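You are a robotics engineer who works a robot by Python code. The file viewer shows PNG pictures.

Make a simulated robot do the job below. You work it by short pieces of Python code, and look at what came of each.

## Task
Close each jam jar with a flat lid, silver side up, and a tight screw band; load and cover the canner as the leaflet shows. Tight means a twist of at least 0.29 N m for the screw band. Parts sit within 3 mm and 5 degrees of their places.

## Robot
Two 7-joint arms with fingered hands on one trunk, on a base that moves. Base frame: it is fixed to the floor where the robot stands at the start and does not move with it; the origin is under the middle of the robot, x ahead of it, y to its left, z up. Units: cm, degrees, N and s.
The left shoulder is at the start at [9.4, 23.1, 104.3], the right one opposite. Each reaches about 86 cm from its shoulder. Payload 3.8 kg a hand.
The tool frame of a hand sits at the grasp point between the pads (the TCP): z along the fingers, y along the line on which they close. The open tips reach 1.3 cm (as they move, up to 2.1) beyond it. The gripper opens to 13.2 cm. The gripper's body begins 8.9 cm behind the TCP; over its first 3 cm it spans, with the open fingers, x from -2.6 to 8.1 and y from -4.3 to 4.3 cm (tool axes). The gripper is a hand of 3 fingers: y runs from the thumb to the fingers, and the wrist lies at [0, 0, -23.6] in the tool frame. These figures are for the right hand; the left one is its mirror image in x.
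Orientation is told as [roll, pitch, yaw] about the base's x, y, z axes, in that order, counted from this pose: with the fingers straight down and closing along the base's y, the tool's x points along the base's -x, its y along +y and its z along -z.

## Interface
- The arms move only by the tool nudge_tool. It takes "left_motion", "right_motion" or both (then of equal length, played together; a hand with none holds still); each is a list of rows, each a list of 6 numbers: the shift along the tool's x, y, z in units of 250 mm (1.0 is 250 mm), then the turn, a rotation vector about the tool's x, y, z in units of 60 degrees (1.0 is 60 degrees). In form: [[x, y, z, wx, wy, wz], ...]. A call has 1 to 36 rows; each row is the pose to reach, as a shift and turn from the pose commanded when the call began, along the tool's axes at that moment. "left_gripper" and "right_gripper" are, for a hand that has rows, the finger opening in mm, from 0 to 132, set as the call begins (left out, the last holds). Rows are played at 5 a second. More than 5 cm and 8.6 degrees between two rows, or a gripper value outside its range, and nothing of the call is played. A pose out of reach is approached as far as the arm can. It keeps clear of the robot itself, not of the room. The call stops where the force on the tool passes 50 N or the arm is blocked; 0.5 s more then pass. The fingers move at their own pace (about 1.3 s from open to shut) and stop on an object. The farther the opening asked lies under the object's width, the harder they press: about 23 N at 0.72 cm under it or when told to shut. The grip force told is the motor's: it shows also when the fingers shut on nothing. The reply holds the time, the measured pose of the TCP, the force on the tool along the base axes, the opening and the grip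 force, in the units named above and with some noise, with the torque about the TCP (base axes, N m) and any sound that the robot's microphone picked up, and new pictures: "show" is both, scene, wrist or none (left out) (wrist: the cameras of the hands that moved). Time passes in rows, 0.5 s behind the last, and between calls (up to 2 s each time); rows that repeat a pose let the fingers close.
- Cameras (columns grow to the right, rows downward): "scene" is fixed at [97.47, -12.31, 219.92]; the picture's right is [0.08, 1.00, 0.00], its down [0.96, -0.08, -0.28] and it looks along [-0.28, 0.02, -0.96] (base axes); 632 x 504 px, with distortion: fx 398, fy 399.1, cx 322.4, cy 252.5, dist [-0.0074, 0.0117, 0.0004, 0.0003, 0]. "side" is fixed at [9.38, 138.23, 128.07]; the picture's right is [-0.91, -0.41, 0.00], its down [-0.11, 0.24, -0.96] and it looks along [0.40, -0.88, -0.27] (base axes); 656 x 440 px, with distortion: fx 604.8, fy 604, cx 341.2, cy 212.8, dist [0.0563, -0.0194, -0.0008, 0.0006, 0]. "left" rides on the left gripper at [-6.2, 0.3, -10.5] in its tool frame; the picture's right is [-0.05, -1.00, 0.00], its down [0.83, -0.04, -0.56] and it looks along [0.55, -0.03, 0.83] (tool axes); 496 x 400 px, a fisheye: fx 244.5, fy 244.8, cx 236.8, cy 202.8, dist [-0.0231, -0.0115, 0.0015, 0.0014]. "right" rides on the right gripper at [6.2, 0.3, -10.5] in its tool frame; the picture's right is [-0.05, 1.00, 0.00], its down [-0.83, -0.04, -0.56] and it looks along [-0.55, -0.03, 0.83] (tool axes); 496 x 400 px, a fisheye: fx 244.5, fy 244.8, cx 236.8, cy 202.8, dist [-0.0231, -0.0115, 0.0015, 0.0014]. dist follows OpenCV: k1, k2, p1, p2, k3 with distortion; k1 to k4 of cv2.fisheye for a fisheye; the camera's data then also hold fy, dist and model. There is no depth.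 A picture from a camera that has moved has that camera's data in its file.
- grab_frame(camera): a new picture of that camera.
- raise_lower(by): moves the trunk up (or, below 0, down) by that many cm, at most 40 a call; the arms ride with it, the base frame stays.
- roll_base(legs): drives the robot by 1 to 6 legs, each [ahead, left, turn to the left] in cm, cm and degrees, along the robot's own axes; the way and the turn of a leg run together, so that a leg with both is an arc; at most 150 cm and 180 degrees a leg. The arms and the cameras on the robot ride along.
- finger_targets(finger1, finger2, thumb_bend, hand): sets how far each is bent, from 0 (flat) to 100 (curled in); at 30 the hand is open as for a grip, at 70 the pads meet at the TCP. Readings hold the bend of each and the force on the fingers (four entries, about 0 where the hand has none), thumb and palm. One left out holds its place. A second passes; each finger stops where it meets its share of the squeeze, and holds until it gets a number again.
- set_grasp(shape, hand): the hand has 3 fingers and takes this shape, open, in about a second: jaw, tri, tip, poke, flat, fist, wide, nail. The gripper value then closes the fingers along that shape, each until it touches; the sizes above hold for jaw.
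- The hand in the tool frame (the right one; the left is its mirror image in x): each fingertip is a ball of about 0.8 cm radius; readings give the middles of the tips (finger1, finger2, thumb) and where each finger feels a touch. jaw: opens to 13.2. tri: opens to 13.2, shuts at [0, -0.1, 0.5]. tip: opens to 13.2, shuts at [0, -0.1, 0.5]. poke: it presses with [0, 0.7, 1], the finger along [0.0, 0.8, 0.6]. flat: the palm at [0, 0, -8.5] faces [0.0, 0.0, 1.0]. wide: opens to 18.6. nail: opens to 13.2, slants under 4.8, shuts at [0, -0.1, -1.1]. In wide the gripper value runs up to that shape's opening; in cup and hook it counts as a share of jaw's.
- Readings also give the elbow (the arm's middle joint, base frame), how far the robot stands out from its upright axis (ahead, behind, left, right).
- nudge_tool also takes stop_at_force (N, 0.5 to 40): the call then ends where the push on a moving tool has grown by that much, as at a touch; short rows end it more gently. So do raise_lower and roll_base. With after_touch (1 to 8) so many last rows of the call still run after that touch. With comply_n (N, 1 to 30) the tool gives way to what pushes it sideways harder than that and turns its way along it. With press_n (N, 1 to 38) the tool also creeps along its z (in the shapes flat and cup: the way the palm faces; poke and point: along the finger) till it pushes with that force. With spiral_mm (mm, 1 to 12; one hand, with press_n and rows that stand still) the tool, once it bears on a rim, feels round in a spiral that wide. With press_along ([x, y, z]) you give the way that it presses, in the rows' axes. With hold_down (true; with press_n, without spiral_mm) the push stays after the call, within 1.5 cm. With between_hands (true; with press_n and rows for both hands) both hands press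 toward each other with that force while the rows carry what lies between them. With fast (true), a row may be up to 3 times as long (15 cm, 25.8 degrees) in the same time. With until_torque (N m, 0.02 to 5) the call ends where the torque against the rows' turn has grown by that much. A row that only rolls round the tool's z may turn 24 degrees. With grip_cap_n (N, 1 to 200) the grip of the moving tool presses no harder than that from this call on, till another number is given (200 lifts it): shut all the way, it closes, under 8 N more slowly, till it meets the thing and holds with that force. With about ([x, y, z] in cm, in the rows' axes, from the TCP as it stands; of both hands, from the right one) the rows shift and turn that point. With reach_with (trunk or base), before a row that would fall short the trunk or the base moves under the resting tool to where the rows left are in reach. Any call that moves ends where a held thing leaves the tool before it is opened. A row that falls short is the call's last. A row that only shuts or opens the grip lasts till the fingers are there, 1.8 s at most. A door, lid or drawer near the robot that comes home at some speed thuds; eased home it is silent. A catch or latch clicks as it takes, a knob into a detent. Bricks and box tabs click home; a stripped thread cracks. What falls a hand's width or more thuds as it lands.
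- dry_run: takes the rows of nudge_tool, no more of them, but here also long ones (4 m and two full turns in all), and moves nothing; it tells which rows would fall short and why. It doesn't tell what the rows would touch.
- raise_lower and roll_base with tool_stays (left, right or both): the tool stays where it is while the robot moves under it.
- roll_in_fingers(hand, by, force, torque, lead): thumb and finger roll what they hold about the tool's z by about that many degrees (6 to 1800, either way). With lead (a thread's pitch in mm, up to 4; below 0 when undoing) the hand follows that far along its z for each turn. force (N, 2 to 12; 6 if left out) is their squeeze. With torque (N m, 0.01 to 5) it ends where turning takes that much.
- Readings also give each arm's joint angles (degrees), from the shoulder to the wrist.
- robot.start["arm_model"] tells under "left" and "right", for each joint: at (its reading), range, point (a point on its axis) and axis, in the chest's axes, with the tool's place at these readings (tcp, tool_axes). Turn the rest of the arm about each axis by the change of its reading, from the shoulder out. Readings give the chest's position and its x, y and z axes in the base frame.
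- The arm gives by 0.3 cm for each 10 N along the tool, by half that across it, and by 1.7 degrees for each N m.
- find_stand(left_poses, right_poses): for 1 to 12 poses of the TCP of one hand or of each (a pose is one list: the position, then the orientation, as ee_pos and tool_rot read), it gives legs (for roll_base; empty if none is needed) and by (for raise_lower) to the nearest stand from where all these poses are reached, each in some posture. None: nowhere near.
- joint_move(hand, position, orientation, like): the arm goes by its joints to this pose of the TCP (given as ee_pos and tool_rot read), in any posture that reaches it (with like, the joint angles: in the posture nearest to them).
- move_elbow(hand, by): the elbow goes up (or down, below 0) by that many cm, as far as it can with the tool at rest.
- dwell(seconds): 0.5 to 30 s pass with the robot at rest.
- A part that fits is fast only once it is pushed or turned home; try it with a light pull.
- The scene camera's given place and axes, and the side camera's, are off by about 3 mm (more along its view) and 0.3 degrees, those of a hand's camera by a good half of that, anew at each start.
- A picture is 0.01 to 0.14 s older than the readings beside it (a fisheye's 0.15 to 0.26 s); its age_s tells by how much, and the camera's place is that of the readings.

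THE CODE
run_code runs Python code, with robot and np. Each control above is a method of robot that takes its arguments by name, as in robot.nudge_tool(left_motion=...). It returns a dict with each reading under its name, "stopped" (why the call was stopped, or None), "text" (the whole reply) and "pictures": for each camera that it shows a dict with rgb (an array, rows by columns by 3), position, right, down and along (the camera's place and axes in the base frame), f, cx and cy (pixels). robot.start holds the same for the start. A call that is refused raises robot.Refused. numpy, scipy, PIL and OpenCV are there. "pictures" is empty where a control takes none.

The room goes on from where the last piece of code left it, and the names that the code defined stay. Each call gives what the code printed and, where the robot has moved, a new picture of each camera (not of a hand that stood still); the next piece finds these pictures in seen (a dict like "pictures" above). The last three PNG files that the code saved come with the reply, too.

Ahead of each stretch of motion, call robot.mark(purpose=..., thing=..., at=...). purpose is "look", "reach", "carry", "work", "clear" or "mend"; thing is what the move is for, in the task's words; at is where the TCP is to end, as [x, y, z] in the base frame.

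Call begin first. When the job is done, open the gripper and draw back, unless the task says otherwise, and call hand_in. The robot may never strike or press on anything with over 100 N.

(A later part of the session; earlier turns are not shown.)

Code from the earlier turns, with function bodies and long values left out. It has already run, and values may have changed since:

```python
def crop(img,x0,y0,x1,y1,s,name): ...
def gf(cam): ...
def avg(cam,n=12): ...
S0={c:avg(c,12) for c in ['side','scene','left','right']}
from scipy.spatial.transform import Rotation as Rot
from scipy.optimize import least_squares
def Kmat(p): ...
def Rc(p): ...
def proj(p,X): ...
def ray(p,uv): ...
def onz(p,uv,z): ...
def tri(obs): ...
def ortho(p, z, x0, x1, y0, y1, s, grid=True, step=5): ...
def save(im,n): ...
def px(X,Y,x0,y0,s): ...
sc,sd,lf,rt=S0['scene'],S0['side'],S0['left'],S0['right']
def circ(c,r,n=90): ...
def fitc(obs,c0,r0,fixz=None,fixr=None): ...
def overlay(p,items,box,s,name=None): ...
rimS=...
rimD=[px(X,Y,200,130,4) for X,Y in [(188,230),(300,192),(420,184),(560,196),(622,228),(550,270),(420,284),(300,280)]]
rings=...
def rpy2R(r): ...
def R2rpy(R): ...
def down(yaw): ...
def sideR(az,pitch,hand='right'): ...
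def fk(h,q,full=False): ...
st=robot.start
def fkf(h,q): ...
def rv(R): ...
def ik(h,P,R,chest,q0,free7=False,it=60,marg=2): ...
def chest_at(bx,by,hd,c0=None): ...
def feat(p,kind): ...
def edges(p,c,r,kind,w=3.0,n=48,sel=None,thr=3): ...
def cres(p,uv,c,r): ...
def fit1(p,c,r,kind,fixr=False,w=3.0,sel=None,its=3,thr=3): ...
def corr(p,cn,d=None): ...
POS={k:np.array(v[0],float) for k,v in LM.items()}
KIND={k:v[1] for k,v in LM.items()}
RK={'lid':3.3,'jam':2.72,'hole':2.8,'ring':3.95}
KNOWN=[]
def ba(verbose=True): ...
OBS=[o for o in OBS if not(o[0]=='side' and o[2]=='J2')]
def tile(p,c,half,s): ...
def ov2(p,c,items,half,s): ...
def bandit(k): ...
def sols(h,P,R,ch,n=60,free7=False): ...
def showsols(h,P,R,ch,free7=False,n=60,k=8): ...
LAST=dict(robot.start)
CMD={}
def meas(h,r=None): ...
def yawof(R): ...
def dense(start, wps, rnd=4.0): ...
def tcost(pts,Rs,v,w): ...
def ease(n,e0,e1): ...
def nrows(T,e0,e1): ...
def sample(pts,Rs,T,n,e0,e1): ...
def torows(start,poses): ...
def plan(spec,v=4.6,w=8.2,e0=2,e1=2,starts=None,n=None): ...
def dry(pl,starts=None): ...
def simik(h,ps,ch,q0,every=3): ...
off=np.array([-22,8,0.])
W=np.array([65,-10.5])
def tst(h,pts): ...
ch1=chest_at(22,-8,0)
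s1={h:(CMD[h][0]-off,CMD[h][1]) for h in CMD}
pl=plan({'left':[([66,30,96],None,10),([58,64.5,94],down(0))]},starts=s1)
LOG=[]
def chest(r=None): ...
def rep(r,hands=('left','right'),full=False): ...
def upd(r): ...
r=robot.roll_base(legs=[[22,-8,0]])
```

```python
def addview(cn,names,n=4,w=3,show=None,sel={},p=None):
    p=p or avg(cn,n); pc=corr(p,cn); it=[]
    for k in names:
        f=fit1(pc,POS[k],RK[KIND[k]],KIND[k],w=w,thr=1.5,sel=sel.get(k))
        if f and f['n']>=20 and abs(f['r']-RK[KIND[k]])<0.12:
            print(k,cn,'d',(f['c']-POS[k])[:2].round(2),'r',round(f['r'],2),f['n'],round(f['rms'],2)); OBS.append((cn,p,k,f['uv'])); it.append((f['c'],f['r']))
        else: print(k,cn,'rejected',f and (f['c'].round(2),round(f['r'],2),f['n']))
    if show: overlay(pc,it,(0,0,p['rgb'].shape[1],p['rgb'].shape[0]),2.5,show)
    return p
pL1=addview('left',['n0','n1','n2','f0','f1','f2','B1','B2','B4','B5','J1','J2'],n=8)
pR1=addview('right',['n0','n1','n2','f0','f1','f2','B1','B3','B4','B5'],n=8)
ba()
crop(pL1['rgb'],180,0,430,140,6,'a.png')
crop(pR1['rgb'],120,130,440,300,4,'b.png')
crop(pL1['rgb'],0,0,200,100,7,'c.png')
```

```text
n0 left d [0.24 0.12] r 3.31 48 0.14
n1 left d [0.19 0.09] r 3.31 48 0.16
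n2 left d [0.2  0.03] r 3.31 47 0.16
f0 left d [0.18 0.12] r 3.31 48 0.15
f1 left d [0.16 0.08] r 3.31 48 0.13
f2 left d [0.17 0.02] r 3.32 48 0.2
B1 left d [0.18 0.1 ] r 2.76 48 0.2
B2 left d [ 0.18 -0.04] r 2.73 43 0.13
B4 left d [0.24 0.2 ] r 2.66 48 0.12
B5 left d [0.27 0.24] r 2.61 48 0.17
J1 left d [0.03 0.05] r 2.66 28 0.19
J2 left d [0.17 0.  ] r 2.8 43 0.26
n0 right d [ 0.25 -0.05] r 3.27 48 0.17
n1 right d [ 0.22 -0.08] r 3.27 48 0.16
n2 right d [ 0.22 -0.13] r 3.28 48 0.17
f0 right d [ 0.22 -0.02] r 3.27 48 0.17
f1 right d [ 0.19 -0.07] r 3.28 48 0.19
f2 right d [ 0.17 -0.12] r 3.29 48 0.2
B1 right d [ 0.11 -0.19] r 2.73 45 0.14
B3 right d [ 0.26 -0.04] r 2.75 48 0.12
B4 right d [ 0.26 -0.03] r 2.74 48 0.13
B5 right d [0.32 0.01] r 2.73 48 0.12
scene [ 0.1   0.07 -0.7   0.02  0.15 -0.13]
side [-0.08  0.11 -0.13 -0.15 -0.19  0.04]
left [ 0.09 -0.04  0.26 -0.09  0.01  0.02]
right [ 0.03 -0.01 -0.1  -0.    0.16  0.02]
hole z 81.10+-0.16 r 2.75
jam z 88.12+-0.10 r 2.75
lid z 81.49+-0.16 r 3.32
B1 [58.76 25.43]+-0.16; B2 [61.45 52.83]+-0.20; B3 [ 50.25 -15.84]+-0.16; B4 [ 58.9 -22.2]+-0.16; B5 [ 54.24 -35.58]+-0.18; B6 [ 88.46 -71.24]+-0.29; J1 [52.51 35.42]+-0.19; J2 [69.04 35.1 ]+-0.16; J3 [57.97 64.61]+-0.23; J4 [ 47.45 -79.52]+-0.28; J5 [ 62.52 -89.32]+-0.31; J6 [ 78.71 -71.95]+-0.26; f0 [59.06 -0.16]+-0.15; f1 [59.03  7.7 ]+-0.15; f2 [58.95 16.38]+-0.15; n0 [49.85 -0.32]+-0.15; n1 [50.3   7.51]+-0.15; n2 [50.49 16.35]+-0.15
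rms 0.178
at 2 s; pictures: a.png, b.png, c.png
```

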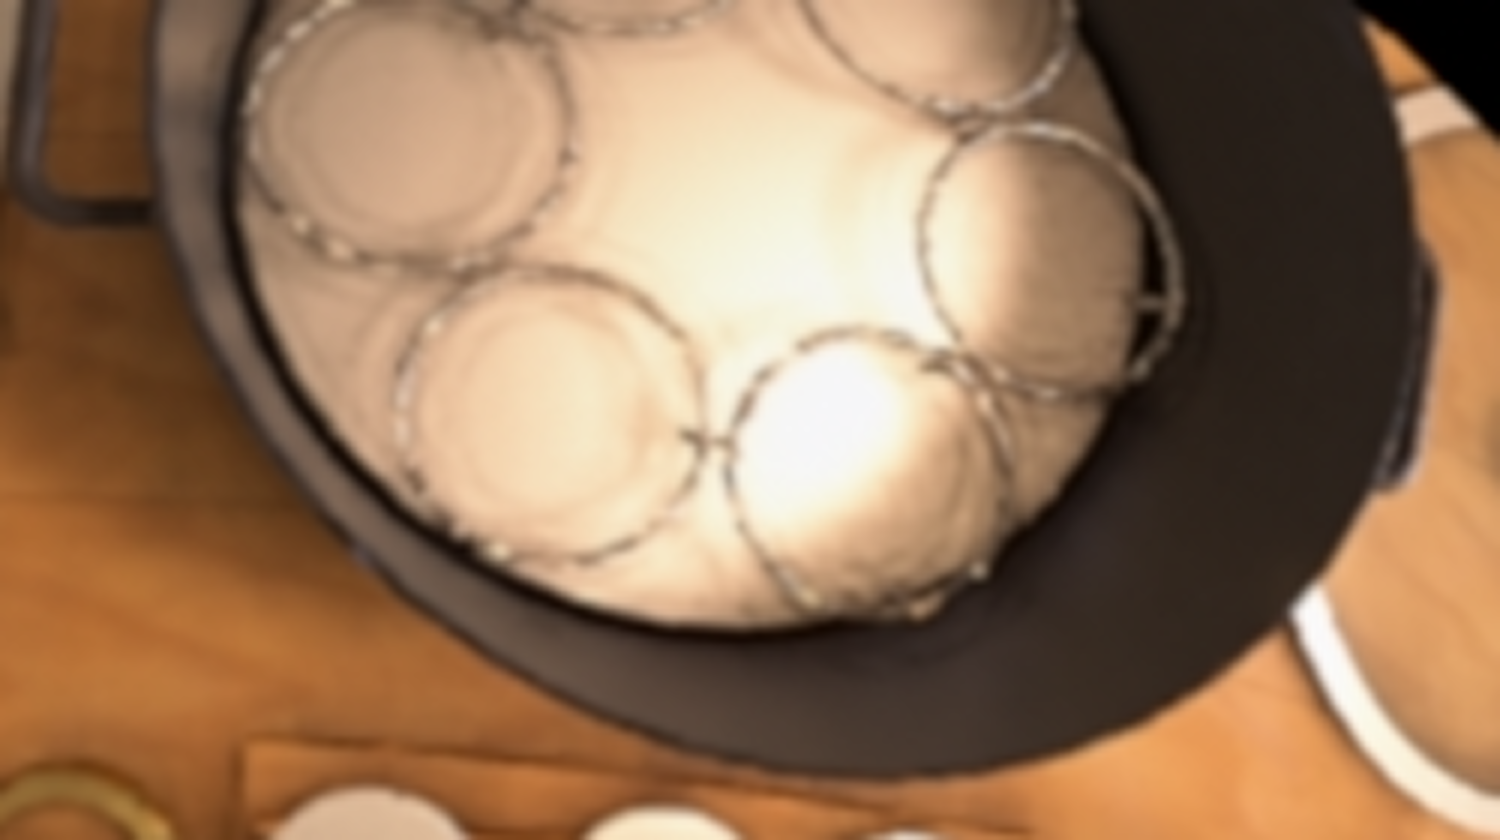

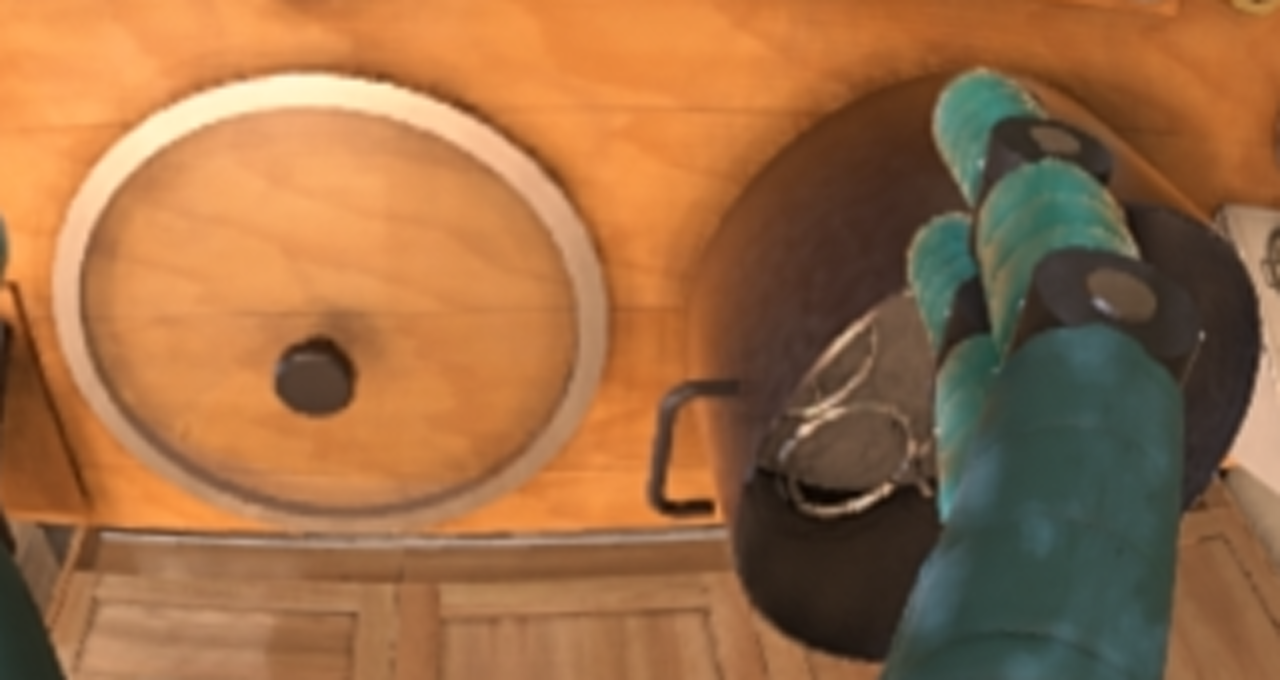

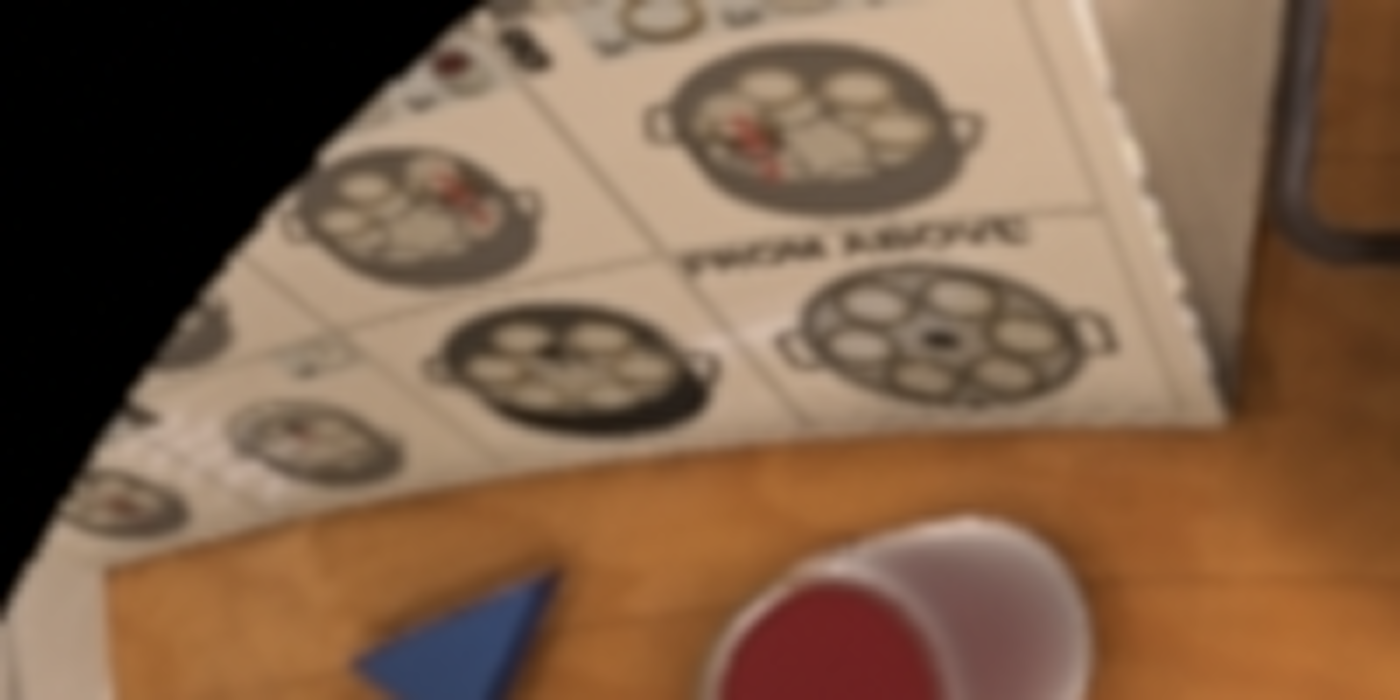

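```python
RN=['fl','l','nl','nr','r','fr']
ringL={'l':[(330,3),(285,45),(250,125),(296,222),(342,253),(420,264),(520,228),(570,155),(563,90),(520,30)],
'nl':[(530,268),(460,292),(434,325),(402,410),(415,487),(498,551),(560,562),(630,543),(700,440),(690,360),(620,290)],
'nr':[(860,330),(800,345),(752,392),(728,460),(750,545),(805,605),(925,607),(982,568),(1008,480),(985,400)],
'r':[(1040,128),(970,135),(932,185),(922,250),(945,325),(1050,394),(1135,375),(1177,300),(1160,220),(1110,155)]}
ringR={'fr':[(850,405),(800,420),(782,462),(795,497),(835,513),(885,492),(912,450),(895,413)]}
ro=[(corr(sc,'scene'),k,np.array([px(a,b,315,255,10) for a,b in v]),1.0) for k,v in rings.items()]
ro+=[(corr(pL1,'left'),k,np.array([px(a,b,180,0,6) for a,b in v]),1.0) for k,v in ringL.items()]
ro+=[(corr(pR1,'right'),k,np.array([px(a,b,120,130,4) for a,b in v]),1.0) for k,v in ringR.items()]
def hexpos(q,k):
    a=np.radians(q[3]+30+60*RN.index(k)); return np.array([q[0]+q[2]*np.cos(a),q[1]+q[2]*np.sin(a),q[4]])
s=least_squares(lambda q:np.concatenate([cres(p,uv,hexpos(q,k),q[5]) for p,k,uv,w in ro]),[80.6,7.4,8.5,-2,84,3.95],loss='soft_l1',f_scale=.4)
HEX=s.x; print(HEX.round(2),np.sqrt(np.mean(s.fun**2)))
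for p,k,uv,w in ro:
    t=least_squares(lambda q:cres(p,uv,np.r_[q,HEX[4]],HEX[5]),hexpos(HEX,k)[:2]); print(k,p['model'],hexpos(HEX,k).round(2),(t.x-hexpos(HEX,k)[:2]).round(2))
rimL=np.array([px(a,b,180,0,6) for a,b in [(145,130),(165,290),(250,440),(355,555),(560,700),(880,778),(1150,725),(1330,560),(1415,330),(1400,130)]])
s=least_squares(lambda q:np.r_[cres(corr(pL1,'left'),rimL,q[:3],q[3]),cres(corr(sc,'scene'),np.array(rimS),q[:3],q[3]),cres(corr(sd,'side'),np.array(rimD),q[:3],q[3])],[80.5,7.3,93.4,13.8]); print('rim',s.x.round(2),np.abs(s.fun).max()); RIM=s.x
fa=fit1(corr(sc,'scene'),[80.5,-24.4,80.2],14.1,'bright',w=3); print(fa['c'],fa['r'],fa['n'])
fb=fit1(corr(pR1,'right'),[80.5,-24.4,80.2],14.1,'lid',w=4); print(fb['c'],fb['r'],fb['n'])
print('knob',tri([(corr(sc,'scene'),px(1011,485,30,200,4)),(corr(pR1,'right'),px(313,381,120,130,4))]))
overlay(corr(pL1,'left'),[(hexpos(HEX,k),HEX[5]) for k in RN]+[(RIM[:3],RIM[3])],(180,0,490,150),5,'a.png');
```

```text
[80.75  8.03  8.61 -2.11 83.59  3.96] 0.5170262387022836
nr radial [73.13  4.   83.59] [ 0.   -0.05]
nl radial [73.45 12.61 83.59] [-0.02 -0.06]
l radial [81.06 16.64 83.59] [0.01 0.04]
fl radial [88.36 12.06 83.59] [-0.02  0.06]
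fr radial [88.04  3.45 83.59] [ 0.   -0.09]
r radial [80.43 -0.58 83.59] [-0.02  0.06]
l fisheye [81.06 16.64 83.59] [-0.   -0.04]
nl fisheye [73.45 12.61 83.59] [-0.02 -0.01]
nr fisheye [73.13  4.   83.59] [-0.06 -0.01]
r fisheye [80.43 -0.58 83.59] [0.03 0.02]
fr fisheye [88.04  3.45 83.59] [-0.13 -0.07]
rim [80.71  8.08 93.09 13.86] 1.7856540636280267
[ 80.5724486  -24.16473151  80.2       ] 14.407836766244094 48
[ 80.96694631 -24.26456027  80.2       ] 14.492997514122385 43
knob (array([ 80.6 , -24.18,  83.71]), [array([-0.1, -0. ]), array([0.2, 0. ])])
at 2 s; pictures: a.png
```

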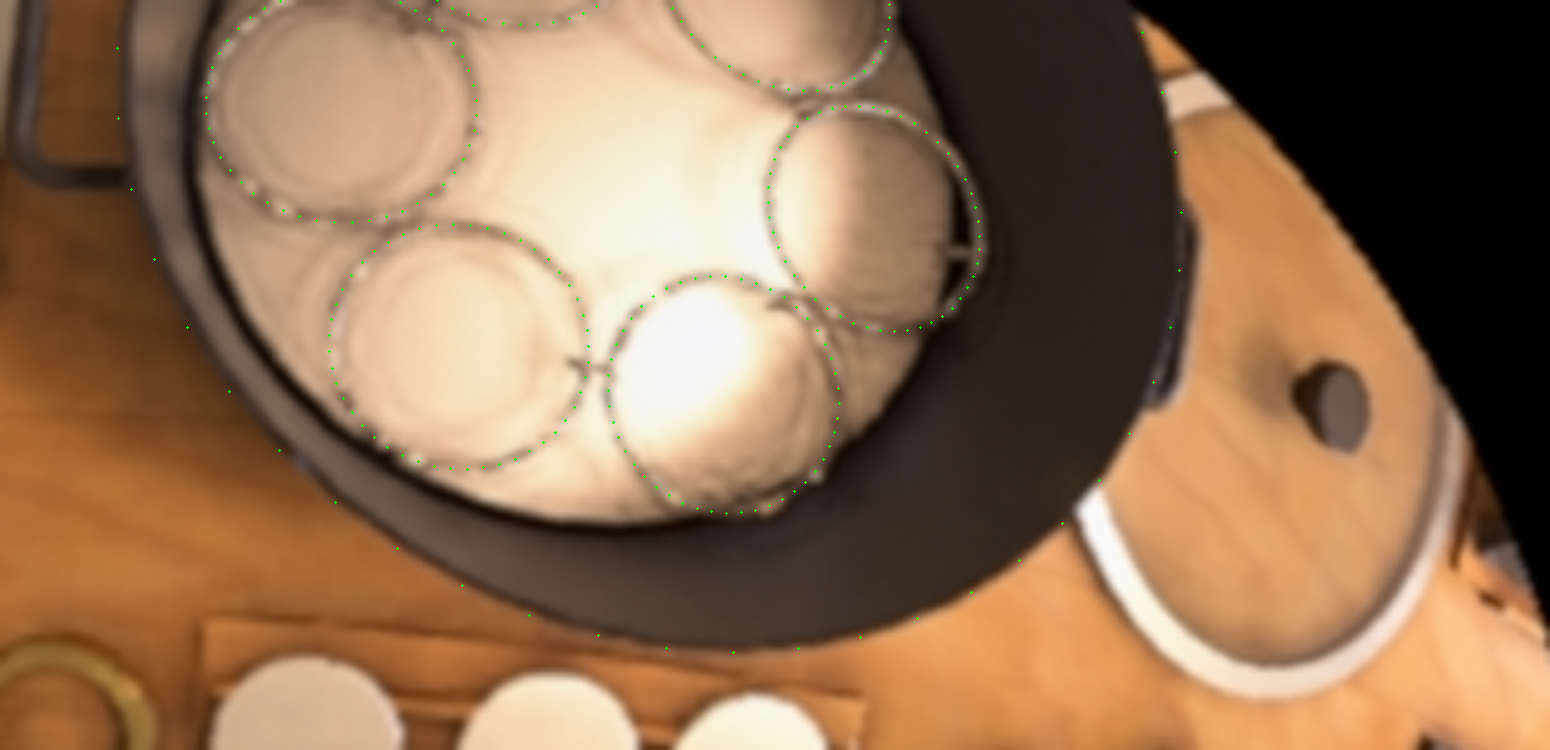

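```python
CMD['left']=(np.array([68.38,17.73,111.42]),down(0)); CMD['right']=(np.array([58.2,-15.77,109.2]),down(0))
def play(pl,grip={},gain=0.3,quiet=False,**kw):
    r=None; n=max(len(p) for p in pl.values())
    for a in range(0,n,36):
        args={}
        for h,ps in pl.items():
            args[h+'_motion']=torows(CMD[h],ps[a:a+36])
            if h in grip and a==0: args[h+'_gripper']=grip[h]
        r=robot.nudge_tool(**args,**kw); upd(r)
        for h,ps in pl.items(): CMD[h]=ps[a:a+36][-1]
        if r['stopped']: break
    if not quiet: rep(r,tuple(pl))
    for h in pl:
        p,R=meas(h,r)
        if r['stopped'] or 'press_n' in kw:
            F=np.array(r[h+'_wrist_force']); z=R[:,2]; give=0.015*F+0.015*z*(F@z)
            CMD[h]=(p-give,CMD[h][1] if np.degrees(np.linalg.norm(rv(R@CMD[h][1].T)))<0.6 else R)
        else:
            CMD[h]=(CMD[h][0]+gain*(p-CMD[h][0]),Rot.from_rotvec(0.5*gain*rv(R@CMD[h][1].T)).as_matrix()@CMD[h][1])
    return r
ZT=79.55
RH=sideR(85,18)
def holdpos(xy,R,depth=0.7,hgt=3.9): return np.r_[xy,ZT+hgt]-depth*R[:,2]
hp=holdpos(W,RH)
pl=plan({'left':[([57,33,99],None,8),(np.r_[POS['J1'][:2],93.5],down(0))],'right':[([64.3,-15,95],sideR(85,22),6),(hp+[0,0,2.5],RH)]})
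print(len(pl['left']),dry(pl))
```

```text
18 every row is in reach
left fingertips at the last pose, as now bent (base frame): [[53.7, 42.8, 93.1], [51.3, 42.8, 93.1], [52.5, 27.9, 93.2]]
right fingertips at the last pose, as now bent (base frame): [[72.3, -11.0, 87.2], [72.3, -11.7, 84.9], [57.4, -10.1, 86.1]]
at 2 s; pictures: scene, side
```

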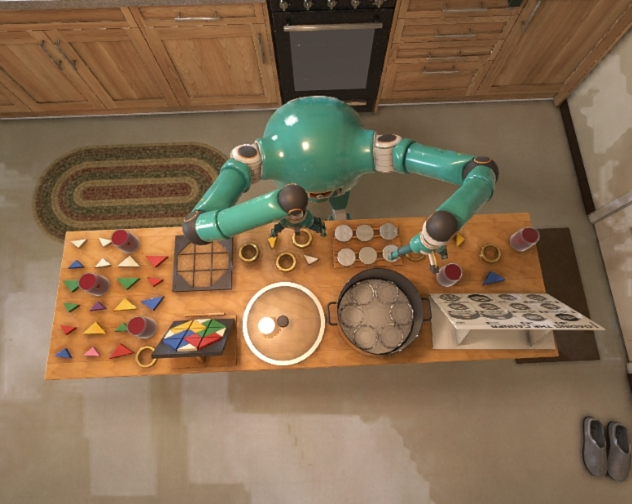

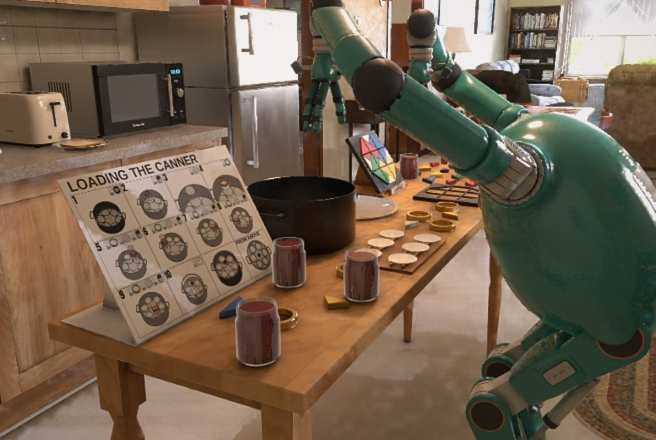

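```python
robot.mark(purpose='reach',thing='jam jar',at=[float(x) for x in np.r_[POS['J1'][:2],93.5]])
r=play(pl,grip={'left':88,'right':96})
print(LAST['chest position'],LAST['trunk travel left (down, up)'])
```

```text
t 6.0 stopped: None
  L [52.59 35.48 93.56] [0.0, 0.0, -0.1] err [0.08 0.06 0.06] [ 0.   0.  -0.1] F [0.0, 0.3, 0.4] T [0.03, 0.0, -0.02]
    open 8.71 grip 0.1 ff [0.1, 0.0] [0.0, 0.0] tips [[-1.2, 5.18, 0.57], [1.16, 5.09, 0.6], [-0.01, -5.34, 0.48]] q [139, 132, -86, 129, -69, 105, -62] elb [26, 46, 109]
  R [ 64.76 -11.32  86.35] [-0.4, 72.4, -95.3] err [-0.18 -0.16  0.18] [0.4 0.1 0.1] F [-0.6, 1.1, -0.3] T [0.04, 0.0, 0.02]
    open 9.66 grip 0.0 ff [0.0, 0.0] [0.0, 0.1] tips [[1.15, 5.61, 0.61], [-1.2, 5.6, 0.56], [0.03, -5.69, 0.38]] q [78, 81, -58, 127, 142, -21, 22] elb [48, -59, 99]
   * left joints allow a turn about the tool's z of : [110.0, -240.0]
   * right joints allow a turn about the tool's z of : [170.0, -220.0]
[26.89, -8.18, 102.38] [-32.5, 15.7]
at 6 s; pictures: scene, right, left, side
```

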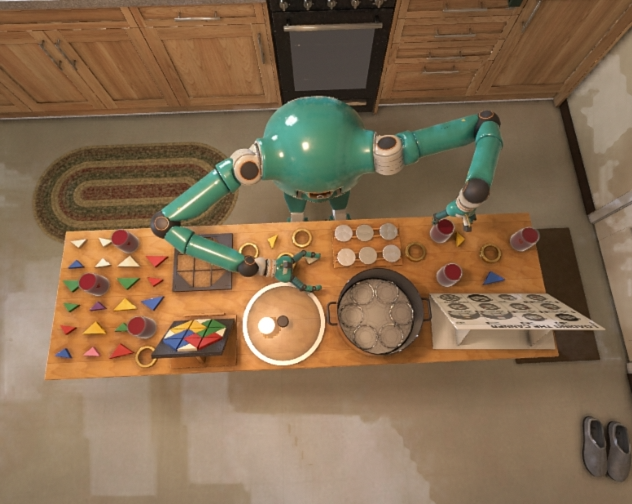

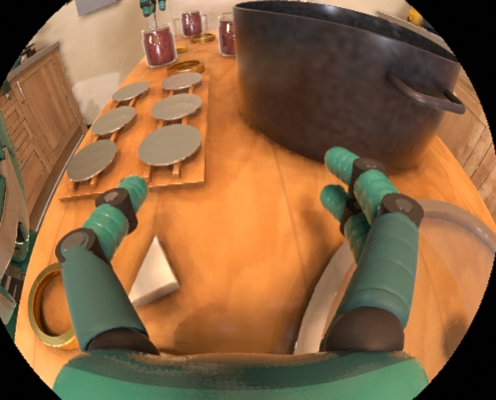

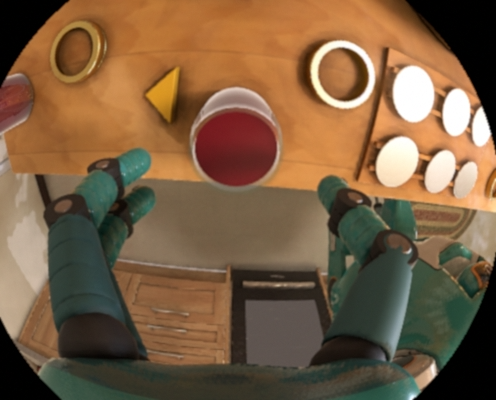

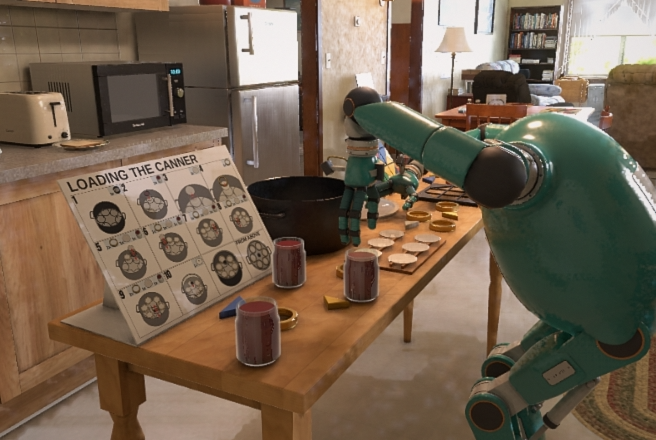

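```python
KNOWN.clear()
pL2=addview('left',['J1','B1','B2','n2','f2','n1','f1'],w=5,show='a.png')
pR2=addview('right',['n0','f0','f1','n1'],w=4,show='b.png')
ba()
def totool(p,h,cn=None):
    P_,R_=meas(h); q=corr(p,cn or h); q=dict(q)
    q['position']=R_.T@(q['position']-P_)
    for k in('right','down','along'): q[k]=R_.T@q[k]
    return q
def onx(p,uv,x):
    D=ray(p,uv); t=(x-p['position'][0])/D[:,0]; return p['position']+D*t[:,None]
tl=totool(pL2,'left'); print(tl['position'],tl['along'])
print(proj(tl,LAST['left_fingertips']))
print(onx(tl,[(65,205),(102,165)],-2.15).round(2),onx(tl,[(395,243),(348,196)],-0.95).round(2))
crop(pL2['rgb'],30,70,450,370,3.4,'c.png')
```

```text
J1 left d [ 0.06 -0.06] r 2.83 36 0.13
B1 left d [ 0.03 -0.07] r 2.76 48 0.11
B2 left d [ 0.04 -0.03] r 2.76 48 0.12
n2 left d [-0.   -0.12] r 3.33 48 0.18
f2 left d [ 0.03 -0.1 ] r 3.31 48 0.15
n1 left d [-0.   -0.15] r 3.34 48 0.2
f1 left d [ 0.02 -0.13] r 3.3 48 0.22
n0 right d [-0.14  0.74] r 3.37 37 0.31
f0 right d [-0.01  0.85] r 3.38 47 0.3
f1 right d [-0.01  1.12] r 3.38 42 0.26
n1 right d [-0.23  1.03] r 3.42 39 0.36
scene [ 0.14  0.09 -0.76  0.    0.17 -0.11]
side [-0.11  0.05 -0.07 -0.08 -0.25  0.03]
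left [ 0.07 -0.04  0.03 -0.07 -0.01  0.01]
right [ 0.1   0.16 -0.21 -0.15  0.17  0.06]
hole z 81.37+-0.12 r 2.75
jam z 88.59+-0.15 r 2.76
lid z 81.77+-0.11 r 3.31
B1 [58.92 25.47]+-0.11; B2 [61.61 52.81]+-0.15; B3 [ 50.42 -15.74]+-0.09; B4 [ 59.06 -22.1 ]+-0.10; B5 [ 54.4  -35.44]+-0.12; B6 [ 88.54 -71.05]+-0.21; J1 [52.81 35.41]+-0.12; J2 [69.23 35.02]+-0.13; J3 [58.22 64.46]+-0.20; J4 [ 47.68 -79.19]+-0.21; J5 [ 62.69 -88.96]+-0.23; J6 [ 78.83 -71.67]+-0.19; f0 [59.23 -0.08]+-0.09; f1 [59.2   7.77]+-0.09; f2 [59.12 16.42]+-0.10; n0 [50.03 -0.25]+-0.09; n1 [50.48  7.57]+-0.09; n2 [50.67 16.39]+-0.10
rms 0.189
[ -6.26401504   0.15096607 -10.47401735] [ 0.55407655 -0.02875489  0.83196895]
[[135.73364868 161.73434158]
 [143.42619148 199.3611585 ]
 [330.49955292 191.19988217]]
[[-2.15  5.79 -4.9 ]
 [-2.15  5.8  -1.81]] [[-0.95 -6.24 -4.8 ]
 [-0.95 -5.33 -1.51]]
at 6 s; pictures: a.png, b.png, c.png
```

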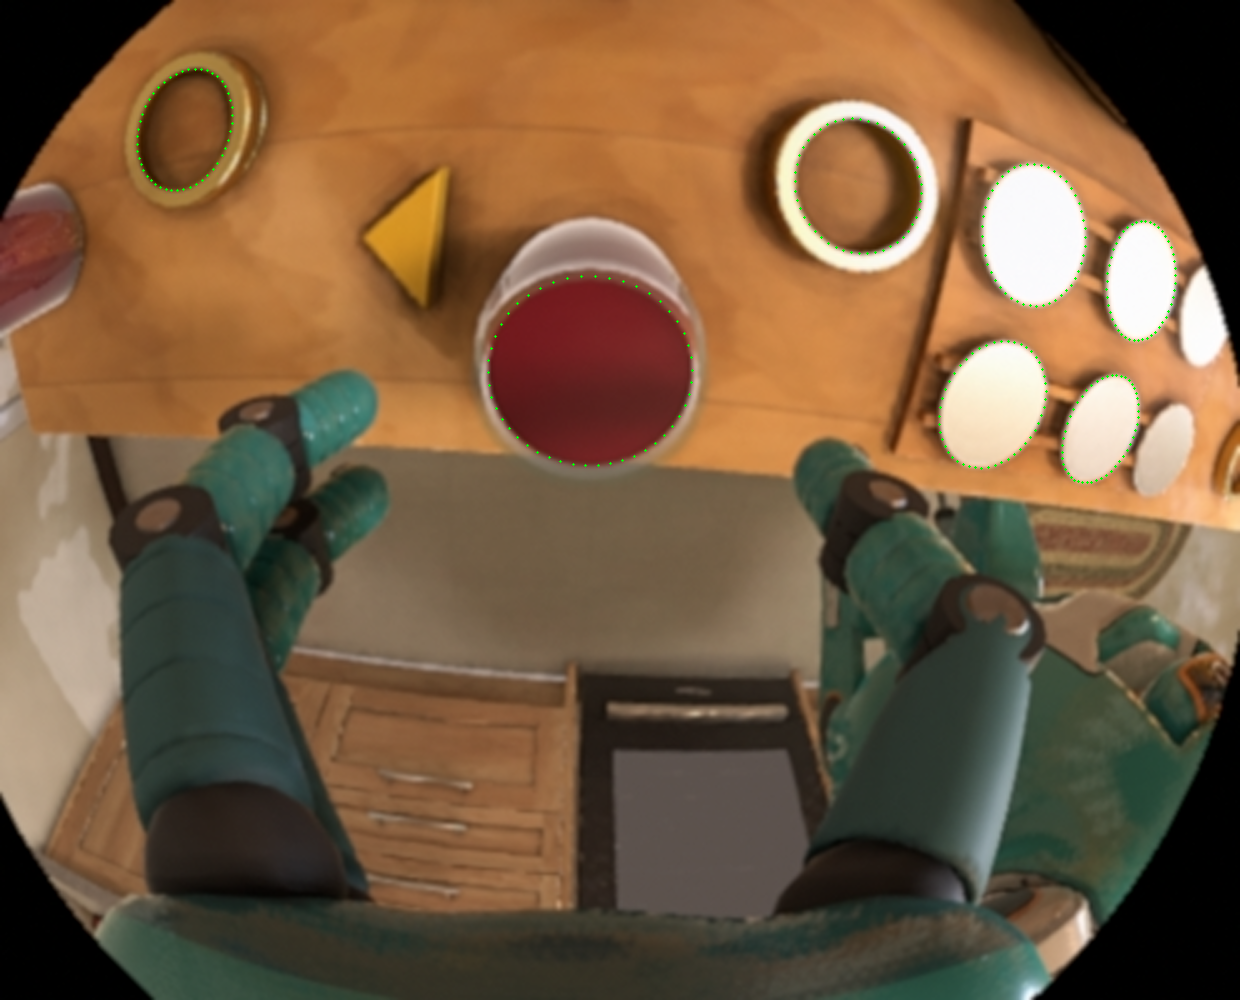

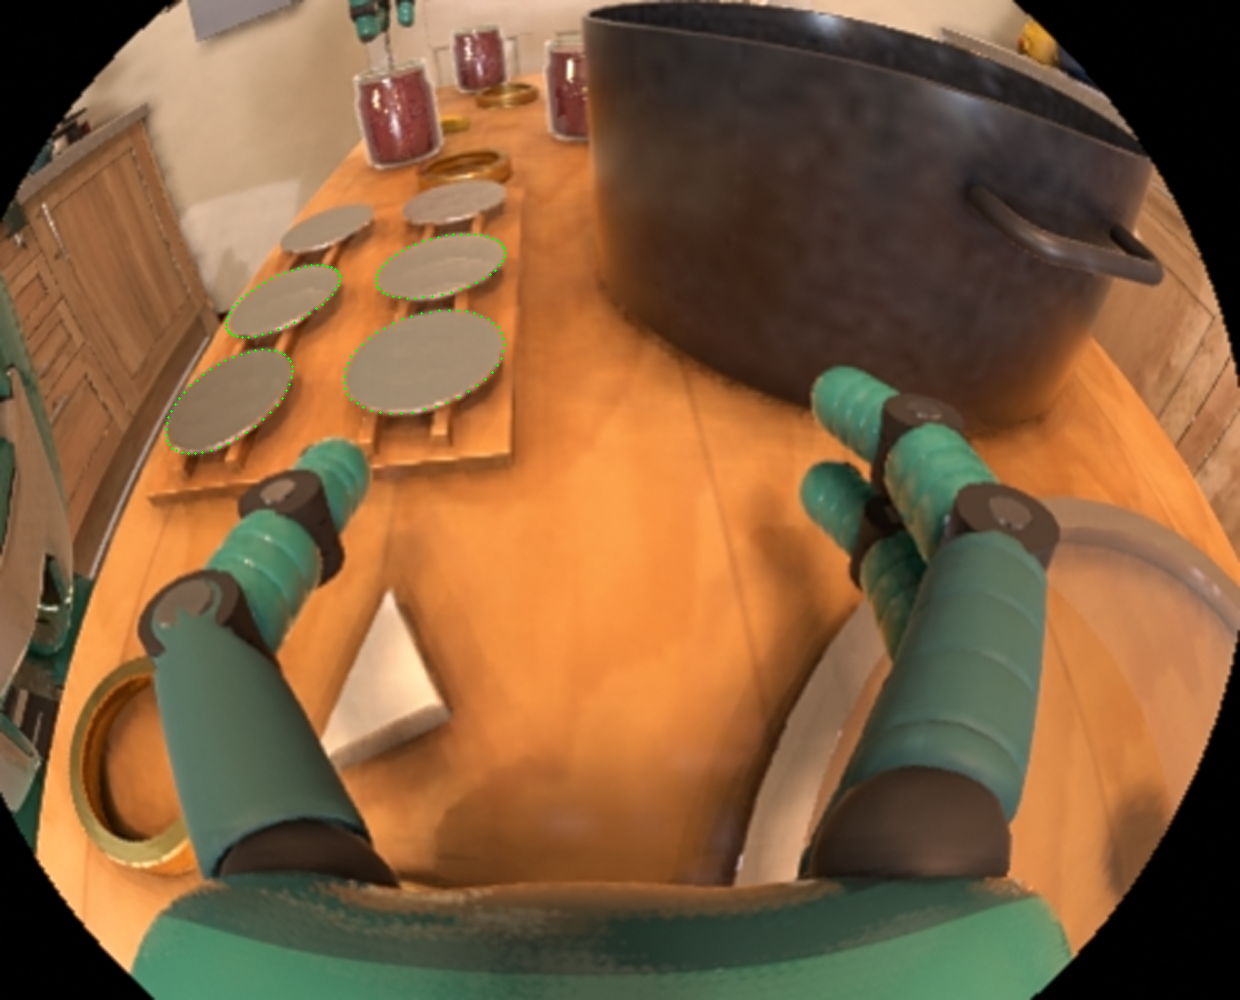

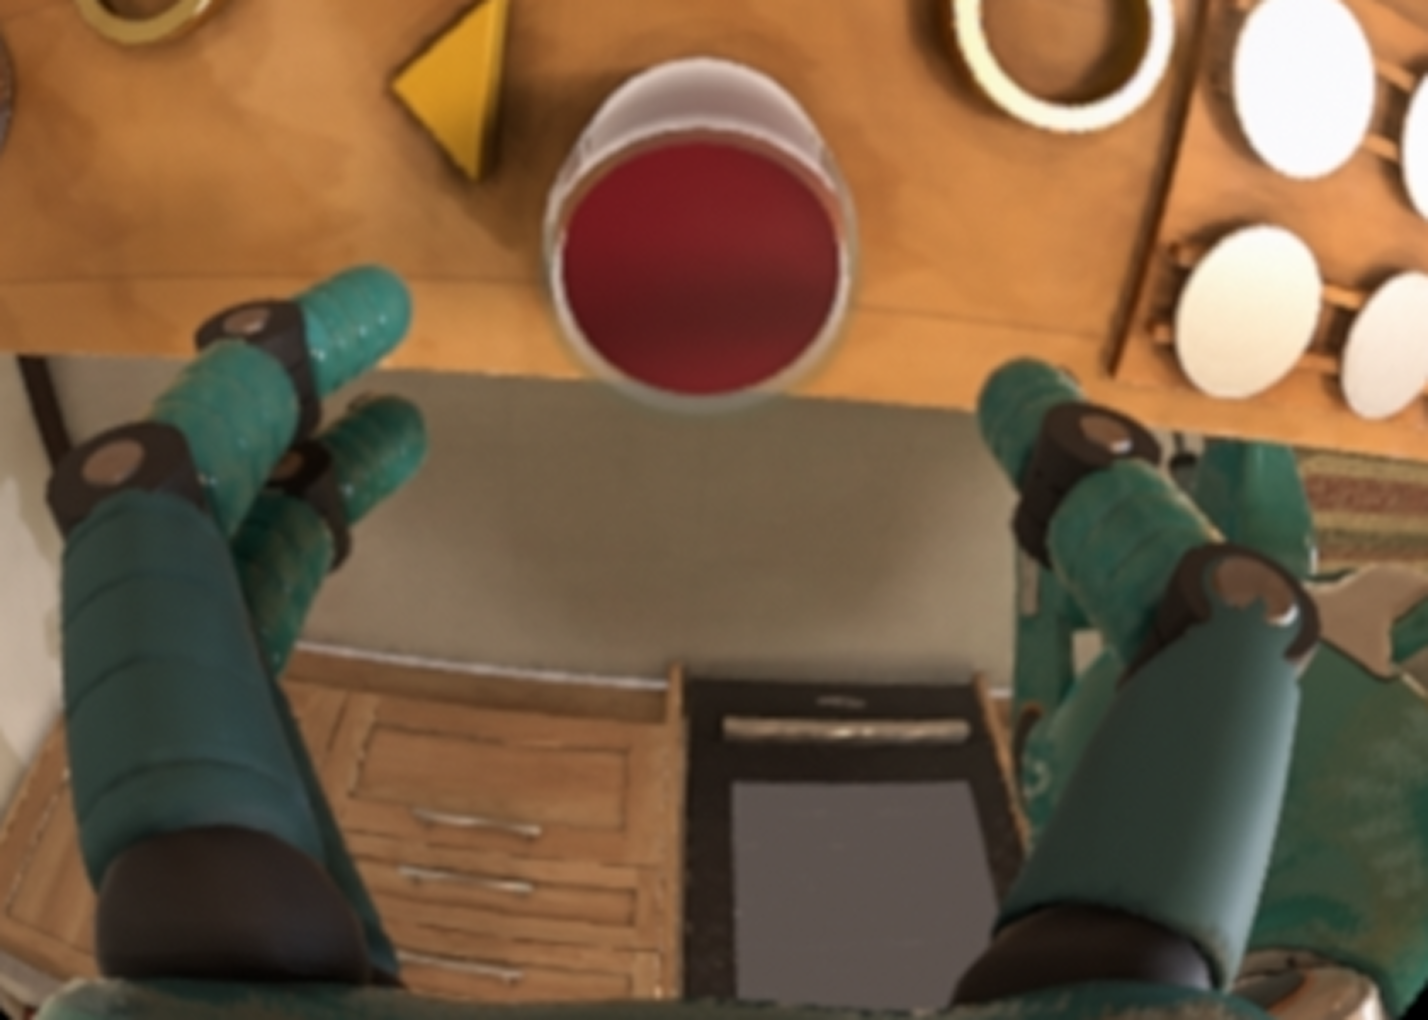

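```python
def camtool(h):
    s=-1 if h=='left' else 1
    p=robot.start['pictures'][h]; P_,R_=meas(h,robot.start)
    return np.array([6.2*s,0.3,-10.5]),Rot.from_matrix(R_.T@Rc(p).T).as_matrix()
CT={h:camtool(h) for h in('left','right')}
def toolfrompic(p,h):
    t,A=CT[h]; R_=Rot.from_matrix(Rc(p).T).as_matrix()@A.T; return p['position']-R_@t,R_
for h,p in(('left',pL2),('right',pR2),('left',gf('left')),('right',gf('right'))):
    P_,R_=toolfrompic(p,h); print(h,P_.round(2),R2rpy(R_).round(2),'cmd',CMD[h][0].round(2),R2rpy(CMD[h][1]).round(2),p['age_s'])
for o in OBS:
    if o[1] is pR2 or o[1] is pL2: print(o[0],o[2],np.round(cres(corr(o[1],o[0]),o[3],POS[o[2]],RK[KIND[o[2]]]).std(),2))
# jar outline from the left camera and the side camera
pc=corr(pL2,'left')
top=np.array([px(a,b,30,70,3.4) for a,b in [(700,124),(620,150),(560,205),(546,270),(580,360),(700,415),(815,370),(856,275),(840,205),(780,148)]])
for z in (88.6,88.9,89.2):
    s=least_squares(lambda q:cres(pc,top,np.r_[q[:2],z],q[2]),[52.6,35.4,3.2]); print(z,s.x.round(2))
bot=np.array([px(a,b,30,70,3.4) for a,b in [(700,58),(640,76),(603,118),(765,76),(800,118)]])
for z in (79.6,79.9,80.2):
    s=least_squares(lambda q:cres(pc,bot,np.r_[q[:2],z],3.5),[52.6,35.4]); print(z,s.x.round(2))
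sdc=corr(sd,'side')
for nm,uv in (('top',(990,200)),('botfront',(992,541))):
    d=ray(sdc,px(*uv,220,225,7))[0]; dist=np.linalg.norm(POS['J1'][:2]-sdc['position'][:2])-(3.2 if nm=='botfront' else 0)
    print(nm,(sdc['position']+d*dist/np.linalg.norm(d[:2])).round(2))
```

```text
left [52.62 35.4  93.59] [ 0.05  0.05 -0.02] cmd [52.54 35.44 93.52] [ 0.    0.   -0.02] 0.194
right [ 64.97 -11.18  86.45] [ -0.13  72.22 -94.93] cmd [ 64.89 -11.21  86.22] [-6.000e-02  7.206e+01 -9.504e+01] 0.187
left [52.62 35.4  93.59] [ 0.05  0.05 -0.02] cmd [52.54 35.44 93.52] [ 0.    0.   -0.02] 0.194
right [ 64.97 -11.18  86.45] [ -0.13  72.22 -94.93] cmd [ 64.89 -11.21  86.22] [-6.000e-02  7.206e+01 -9.504e+01] 0.187
left J1 0.18
left B1 0.22
left B2 0.18
left n2 0.26
left f2 0.24
left n1 0.25
left f1 0.29
right n0 0.4
right f0 0.41
right f1 0.43
right n1 0.33
88.6 [52.69 35.38  3.13]
88.9 [52.81 35.39  3.07]
89.2 [52.93 35.39  3.01]
79.6 [52.57 35.39]
79.9 [52.59 35.39]
80.2 [52.62 35.39]
top [52.69 35.36 88.67]
botfront [51.34 38.26 79.8 ]
at 6 s; pictures: none, as the robot has not moved
```

```python
NF={'left':3,'right':3}
def fuse(h,p,R):
    NF[h]+=1; g=max(1/NF[h],0.15)
    CMD[h]=(CMD[h][0]+g*(p-CMD[h][0]),Rot.from_rotvec(0.08*rv(R@CMD[h][1].T)).as_matrix()@CMD[h][1])
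def give(h,r=None):
    r=r or LAST; F=np.array(r[h+'_wrist_force']); z=CMD[h][1][:,2]; return 0.015*F+0.015*z*(F@z)
def play(pl,grip={},quiet=False,**kw):
    r=None; n=max(len(p) for p in pl.values())
    for a in range(0,n,36):
        args={}
        for h,ps in pl.items():
            args[h+'_motion']=torows(CMD[h],ps[a:a+36])
            if h in grip and a==0: args[h+'_gripper']=grip[h]
        r=robot.nudge_tool(**args,**kw); upd(r)
        for h,ps in pl.items(): CMD[h]=ps[a:a+36][-1]
        if r['stopped']: break
    if not quiet: rep(r,tuple(pl))
    for h in CMD:
        p,R=meas(h,r)
        if h in pl and (r['stopped'] or 'press_n' in kw):
            CMD[h]=(p-give(h,r),CMD[h][1] if np.degrees(np.linalg.norm(rv(R@CMD[h][1].T)))<0.6 else R); NF[h]=1
        else: fuse(h,p-give(h,r),R)
    return r
def still(h,n): return [CMD[h]]*n
def cen(h,rad,r=None):
    # centre of a round thing between the three tips, tool frame
    T=np.array((r or LAST)[h+'_fingertips'])[:,:2]
    s=least_squares(lambda q:np.linalg.norm(T-q[:2],axis=1)-q[2],[0,0,rad+.8]); return s.x.round(2)
def handpic(h,n=3,w=0.75):
    p=avg(h,n); P_,R_=toolfrompic(p,h); Pc=CMD[h][0]+give(h)*(np.linalg.norm(LAST[h+'_wrist_force'])>2); Rm=CMD[h][1]
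    P2=P_+w*(Pc-P_); R2=Rot.from_rotvec(0.5*rv(Rm@R_.T)).as_matrix()@R_
    t,A=CT[h]; B=R2@A; p['position']=P2+R2@t; p['right'],p['down'],p['along']=B[:,0],B[:,1],B[:,2]; p['tool']=(P2,R2); p['sig']=1.2
    return p
for p in (S0['left'],S0['right'],pL1,pR1,pL2,pR2): p['sig']=2.0
POS['J1'][:2]=[52.63,35.39]
hp=holdpos(W,RH,0.25,3.8)
robot.mark(purpose='reach',thing='jam jar',at=[52.63,35.39,88.15])
pl=plan({'left':[([52.63,35.39,88.15],down(0))],'right':[(hp,RH)]},v=2.5,e0=1,e1=1)
r=play(pl)
pL3=handpic('left'); pR3=handpic('right')
r=play({'left':still('left',1)},grip={'left':55})
print(cen('left',3.15)); print(r['text'])
```

```text
t 7.3 stopped: None
  L [52.67 35.32 88.2 ] [0.0, 0.1, 0.0] err [ 0.04 -0.07  0.05] [0.  0.1 0. ] F [0.7, 0.8, -0.1] T [-0.02, 0.01, 0.01]
    open 8.71 grip 0.1 ff [0.1, 0.0] [0.1, 0.0] tips [[-1.2, 5.18, 0.57], [1.16, 5.09, 0.6], [-0.01, -5.34, 0.48]] q [136, 134, -94, 133, -75, 95, -62] elb [25, 47, 108]
  R [ 65.07 -10.74  83.51] [-0.3, 72.2, -95.1] err [ 0.09 -0.    0.08] [0.2 0.1 0.2] F [-0.5, -1.2, 0.2] T [0.0, -0.03, -0.02]
    open 9.66 grip 0.0 ff [0.1, 0.0] [0.0, 0.1] tips [[1.15, 5.61, 0.61], [-1.2, 5.6, 0.56], [0.03, -5.69, 0.38]] q [77, 79, -62, 125, 142, -19, 17] elb [49, -59, 97]
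   * left joints allow a turn about the tool's z of : [110.0, -240.0]
   * right joints allow a turn about the tool's z of : [170.0, -220.0]
t 8.8 stopped: None
  L [52.65 35.31 88.2 ] [0.0, 0.1, 0.0] err [ 0.01 -0.06  0.04] [0.  0.1 0. ] F [-0.6, -1.0, -0.3] T [-0.03, 0.0, 0.03]
    open 5.65 grip 6.8 ff [4.9, 5.1] [10.6, 0.0] tips [[-1.09, 3.52, 0.52], [1.22, 3.69, 0.51], [0.0, -3.82, 0.41]] q [135, 134, -94, 133, -75, 95, -62] elb [25, 47, 108]
   * left_mean force : [-0.04, -0.5, 0.05]
   * left_touch : [[-0.94, 2.94, 0.44], [0.88, 3.13, 0.5], [-0.01, -3.17, 0.37]]
   * right_mean force : [-0.16, -0.16, 0.01]
   * left joints allow a turn about the tool's z of : [110.0, -240.0]
[ 0.33 -0.02  3.81]
time_s: 8.8
left_ee_pos: [52.65, 35.31, 88.2]
left_tool_rot: [0.0, 0.1, 0.0]
left_wrist_force: [-0.6, -1.0, -0.3]
left_mean force: [-0.04, -0.5, 0.05]
left_wrist_torque: [-0.03, 0.0, 0.03]
left_opening: 5.65
left_finger_force: 6.8
left_shape: jaw
left_bend: [53.0, 53.0, 52.0]
left_finger forces: [4.9, 5.1, 0.0, 0.0, 10.6, 0.0]
left_fingertips: [[-1.09, 3.52, 0.52], [1.22, 3.69, 0.51], [0.0, -3.82, 0.41]]
left_touch: [[-0.94, 2.94, 0.44], [0.88, 3.13, 0.5], [-0.01, -3.17, 0.37]]
left_joint angles: [135.4, 133.6, -94.3, 132.8, -75.0, 95.2, -62.5]
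left_elbow: [25.12, 46.59, 108.3]
right_ee_pos: [65.05, -10.73, 83.56]
right_tool_rot: [-0.3, 72.2, -95.1]
right_wrist_force: [0.2, -0.3, -0.6]
right_mean force: [-0.16, -0.16, 0.01]
right_wrist_torque: [-0.01, 0.01, -0.02]
right_opening: 9.66
right_finger_force: 0.1
right_shape: jaw
right_bend: [41.0, 41.0, 41.0]
right_finger forces: [0.0, 0.0, 0.1, 0.0, 0.0, 0.0]
right_fingertips: [[1.15, 5.61, 0.61], [-1.2, 5.6, 0.56], [0.03, -5.69, 0.38]]
right_joint angles: [76.7, 78.7, -61.5, 125.2, 142.2, -19.2, 17.3]
right_elbow: [49.02, -58.61, 97.31]
left joints allow a turn about the tool's z of: [110.0, -240.0]
trunk travel left (down, up): [-32.5, 15.7]
robot x, y, heading: [21.94, -7.8, 0.3]
stands out: [50.4, 28.4, 61.7, 57.1]
chest position: [26.89, -8.18, 102.37]
chest axes: [[0.8575, 0.0, -0.5145], [0.0, 1.0, 0.0], [0.5145, 0.0, 0.8575]]
at 9 s; pictures: scene, right, left, side
```

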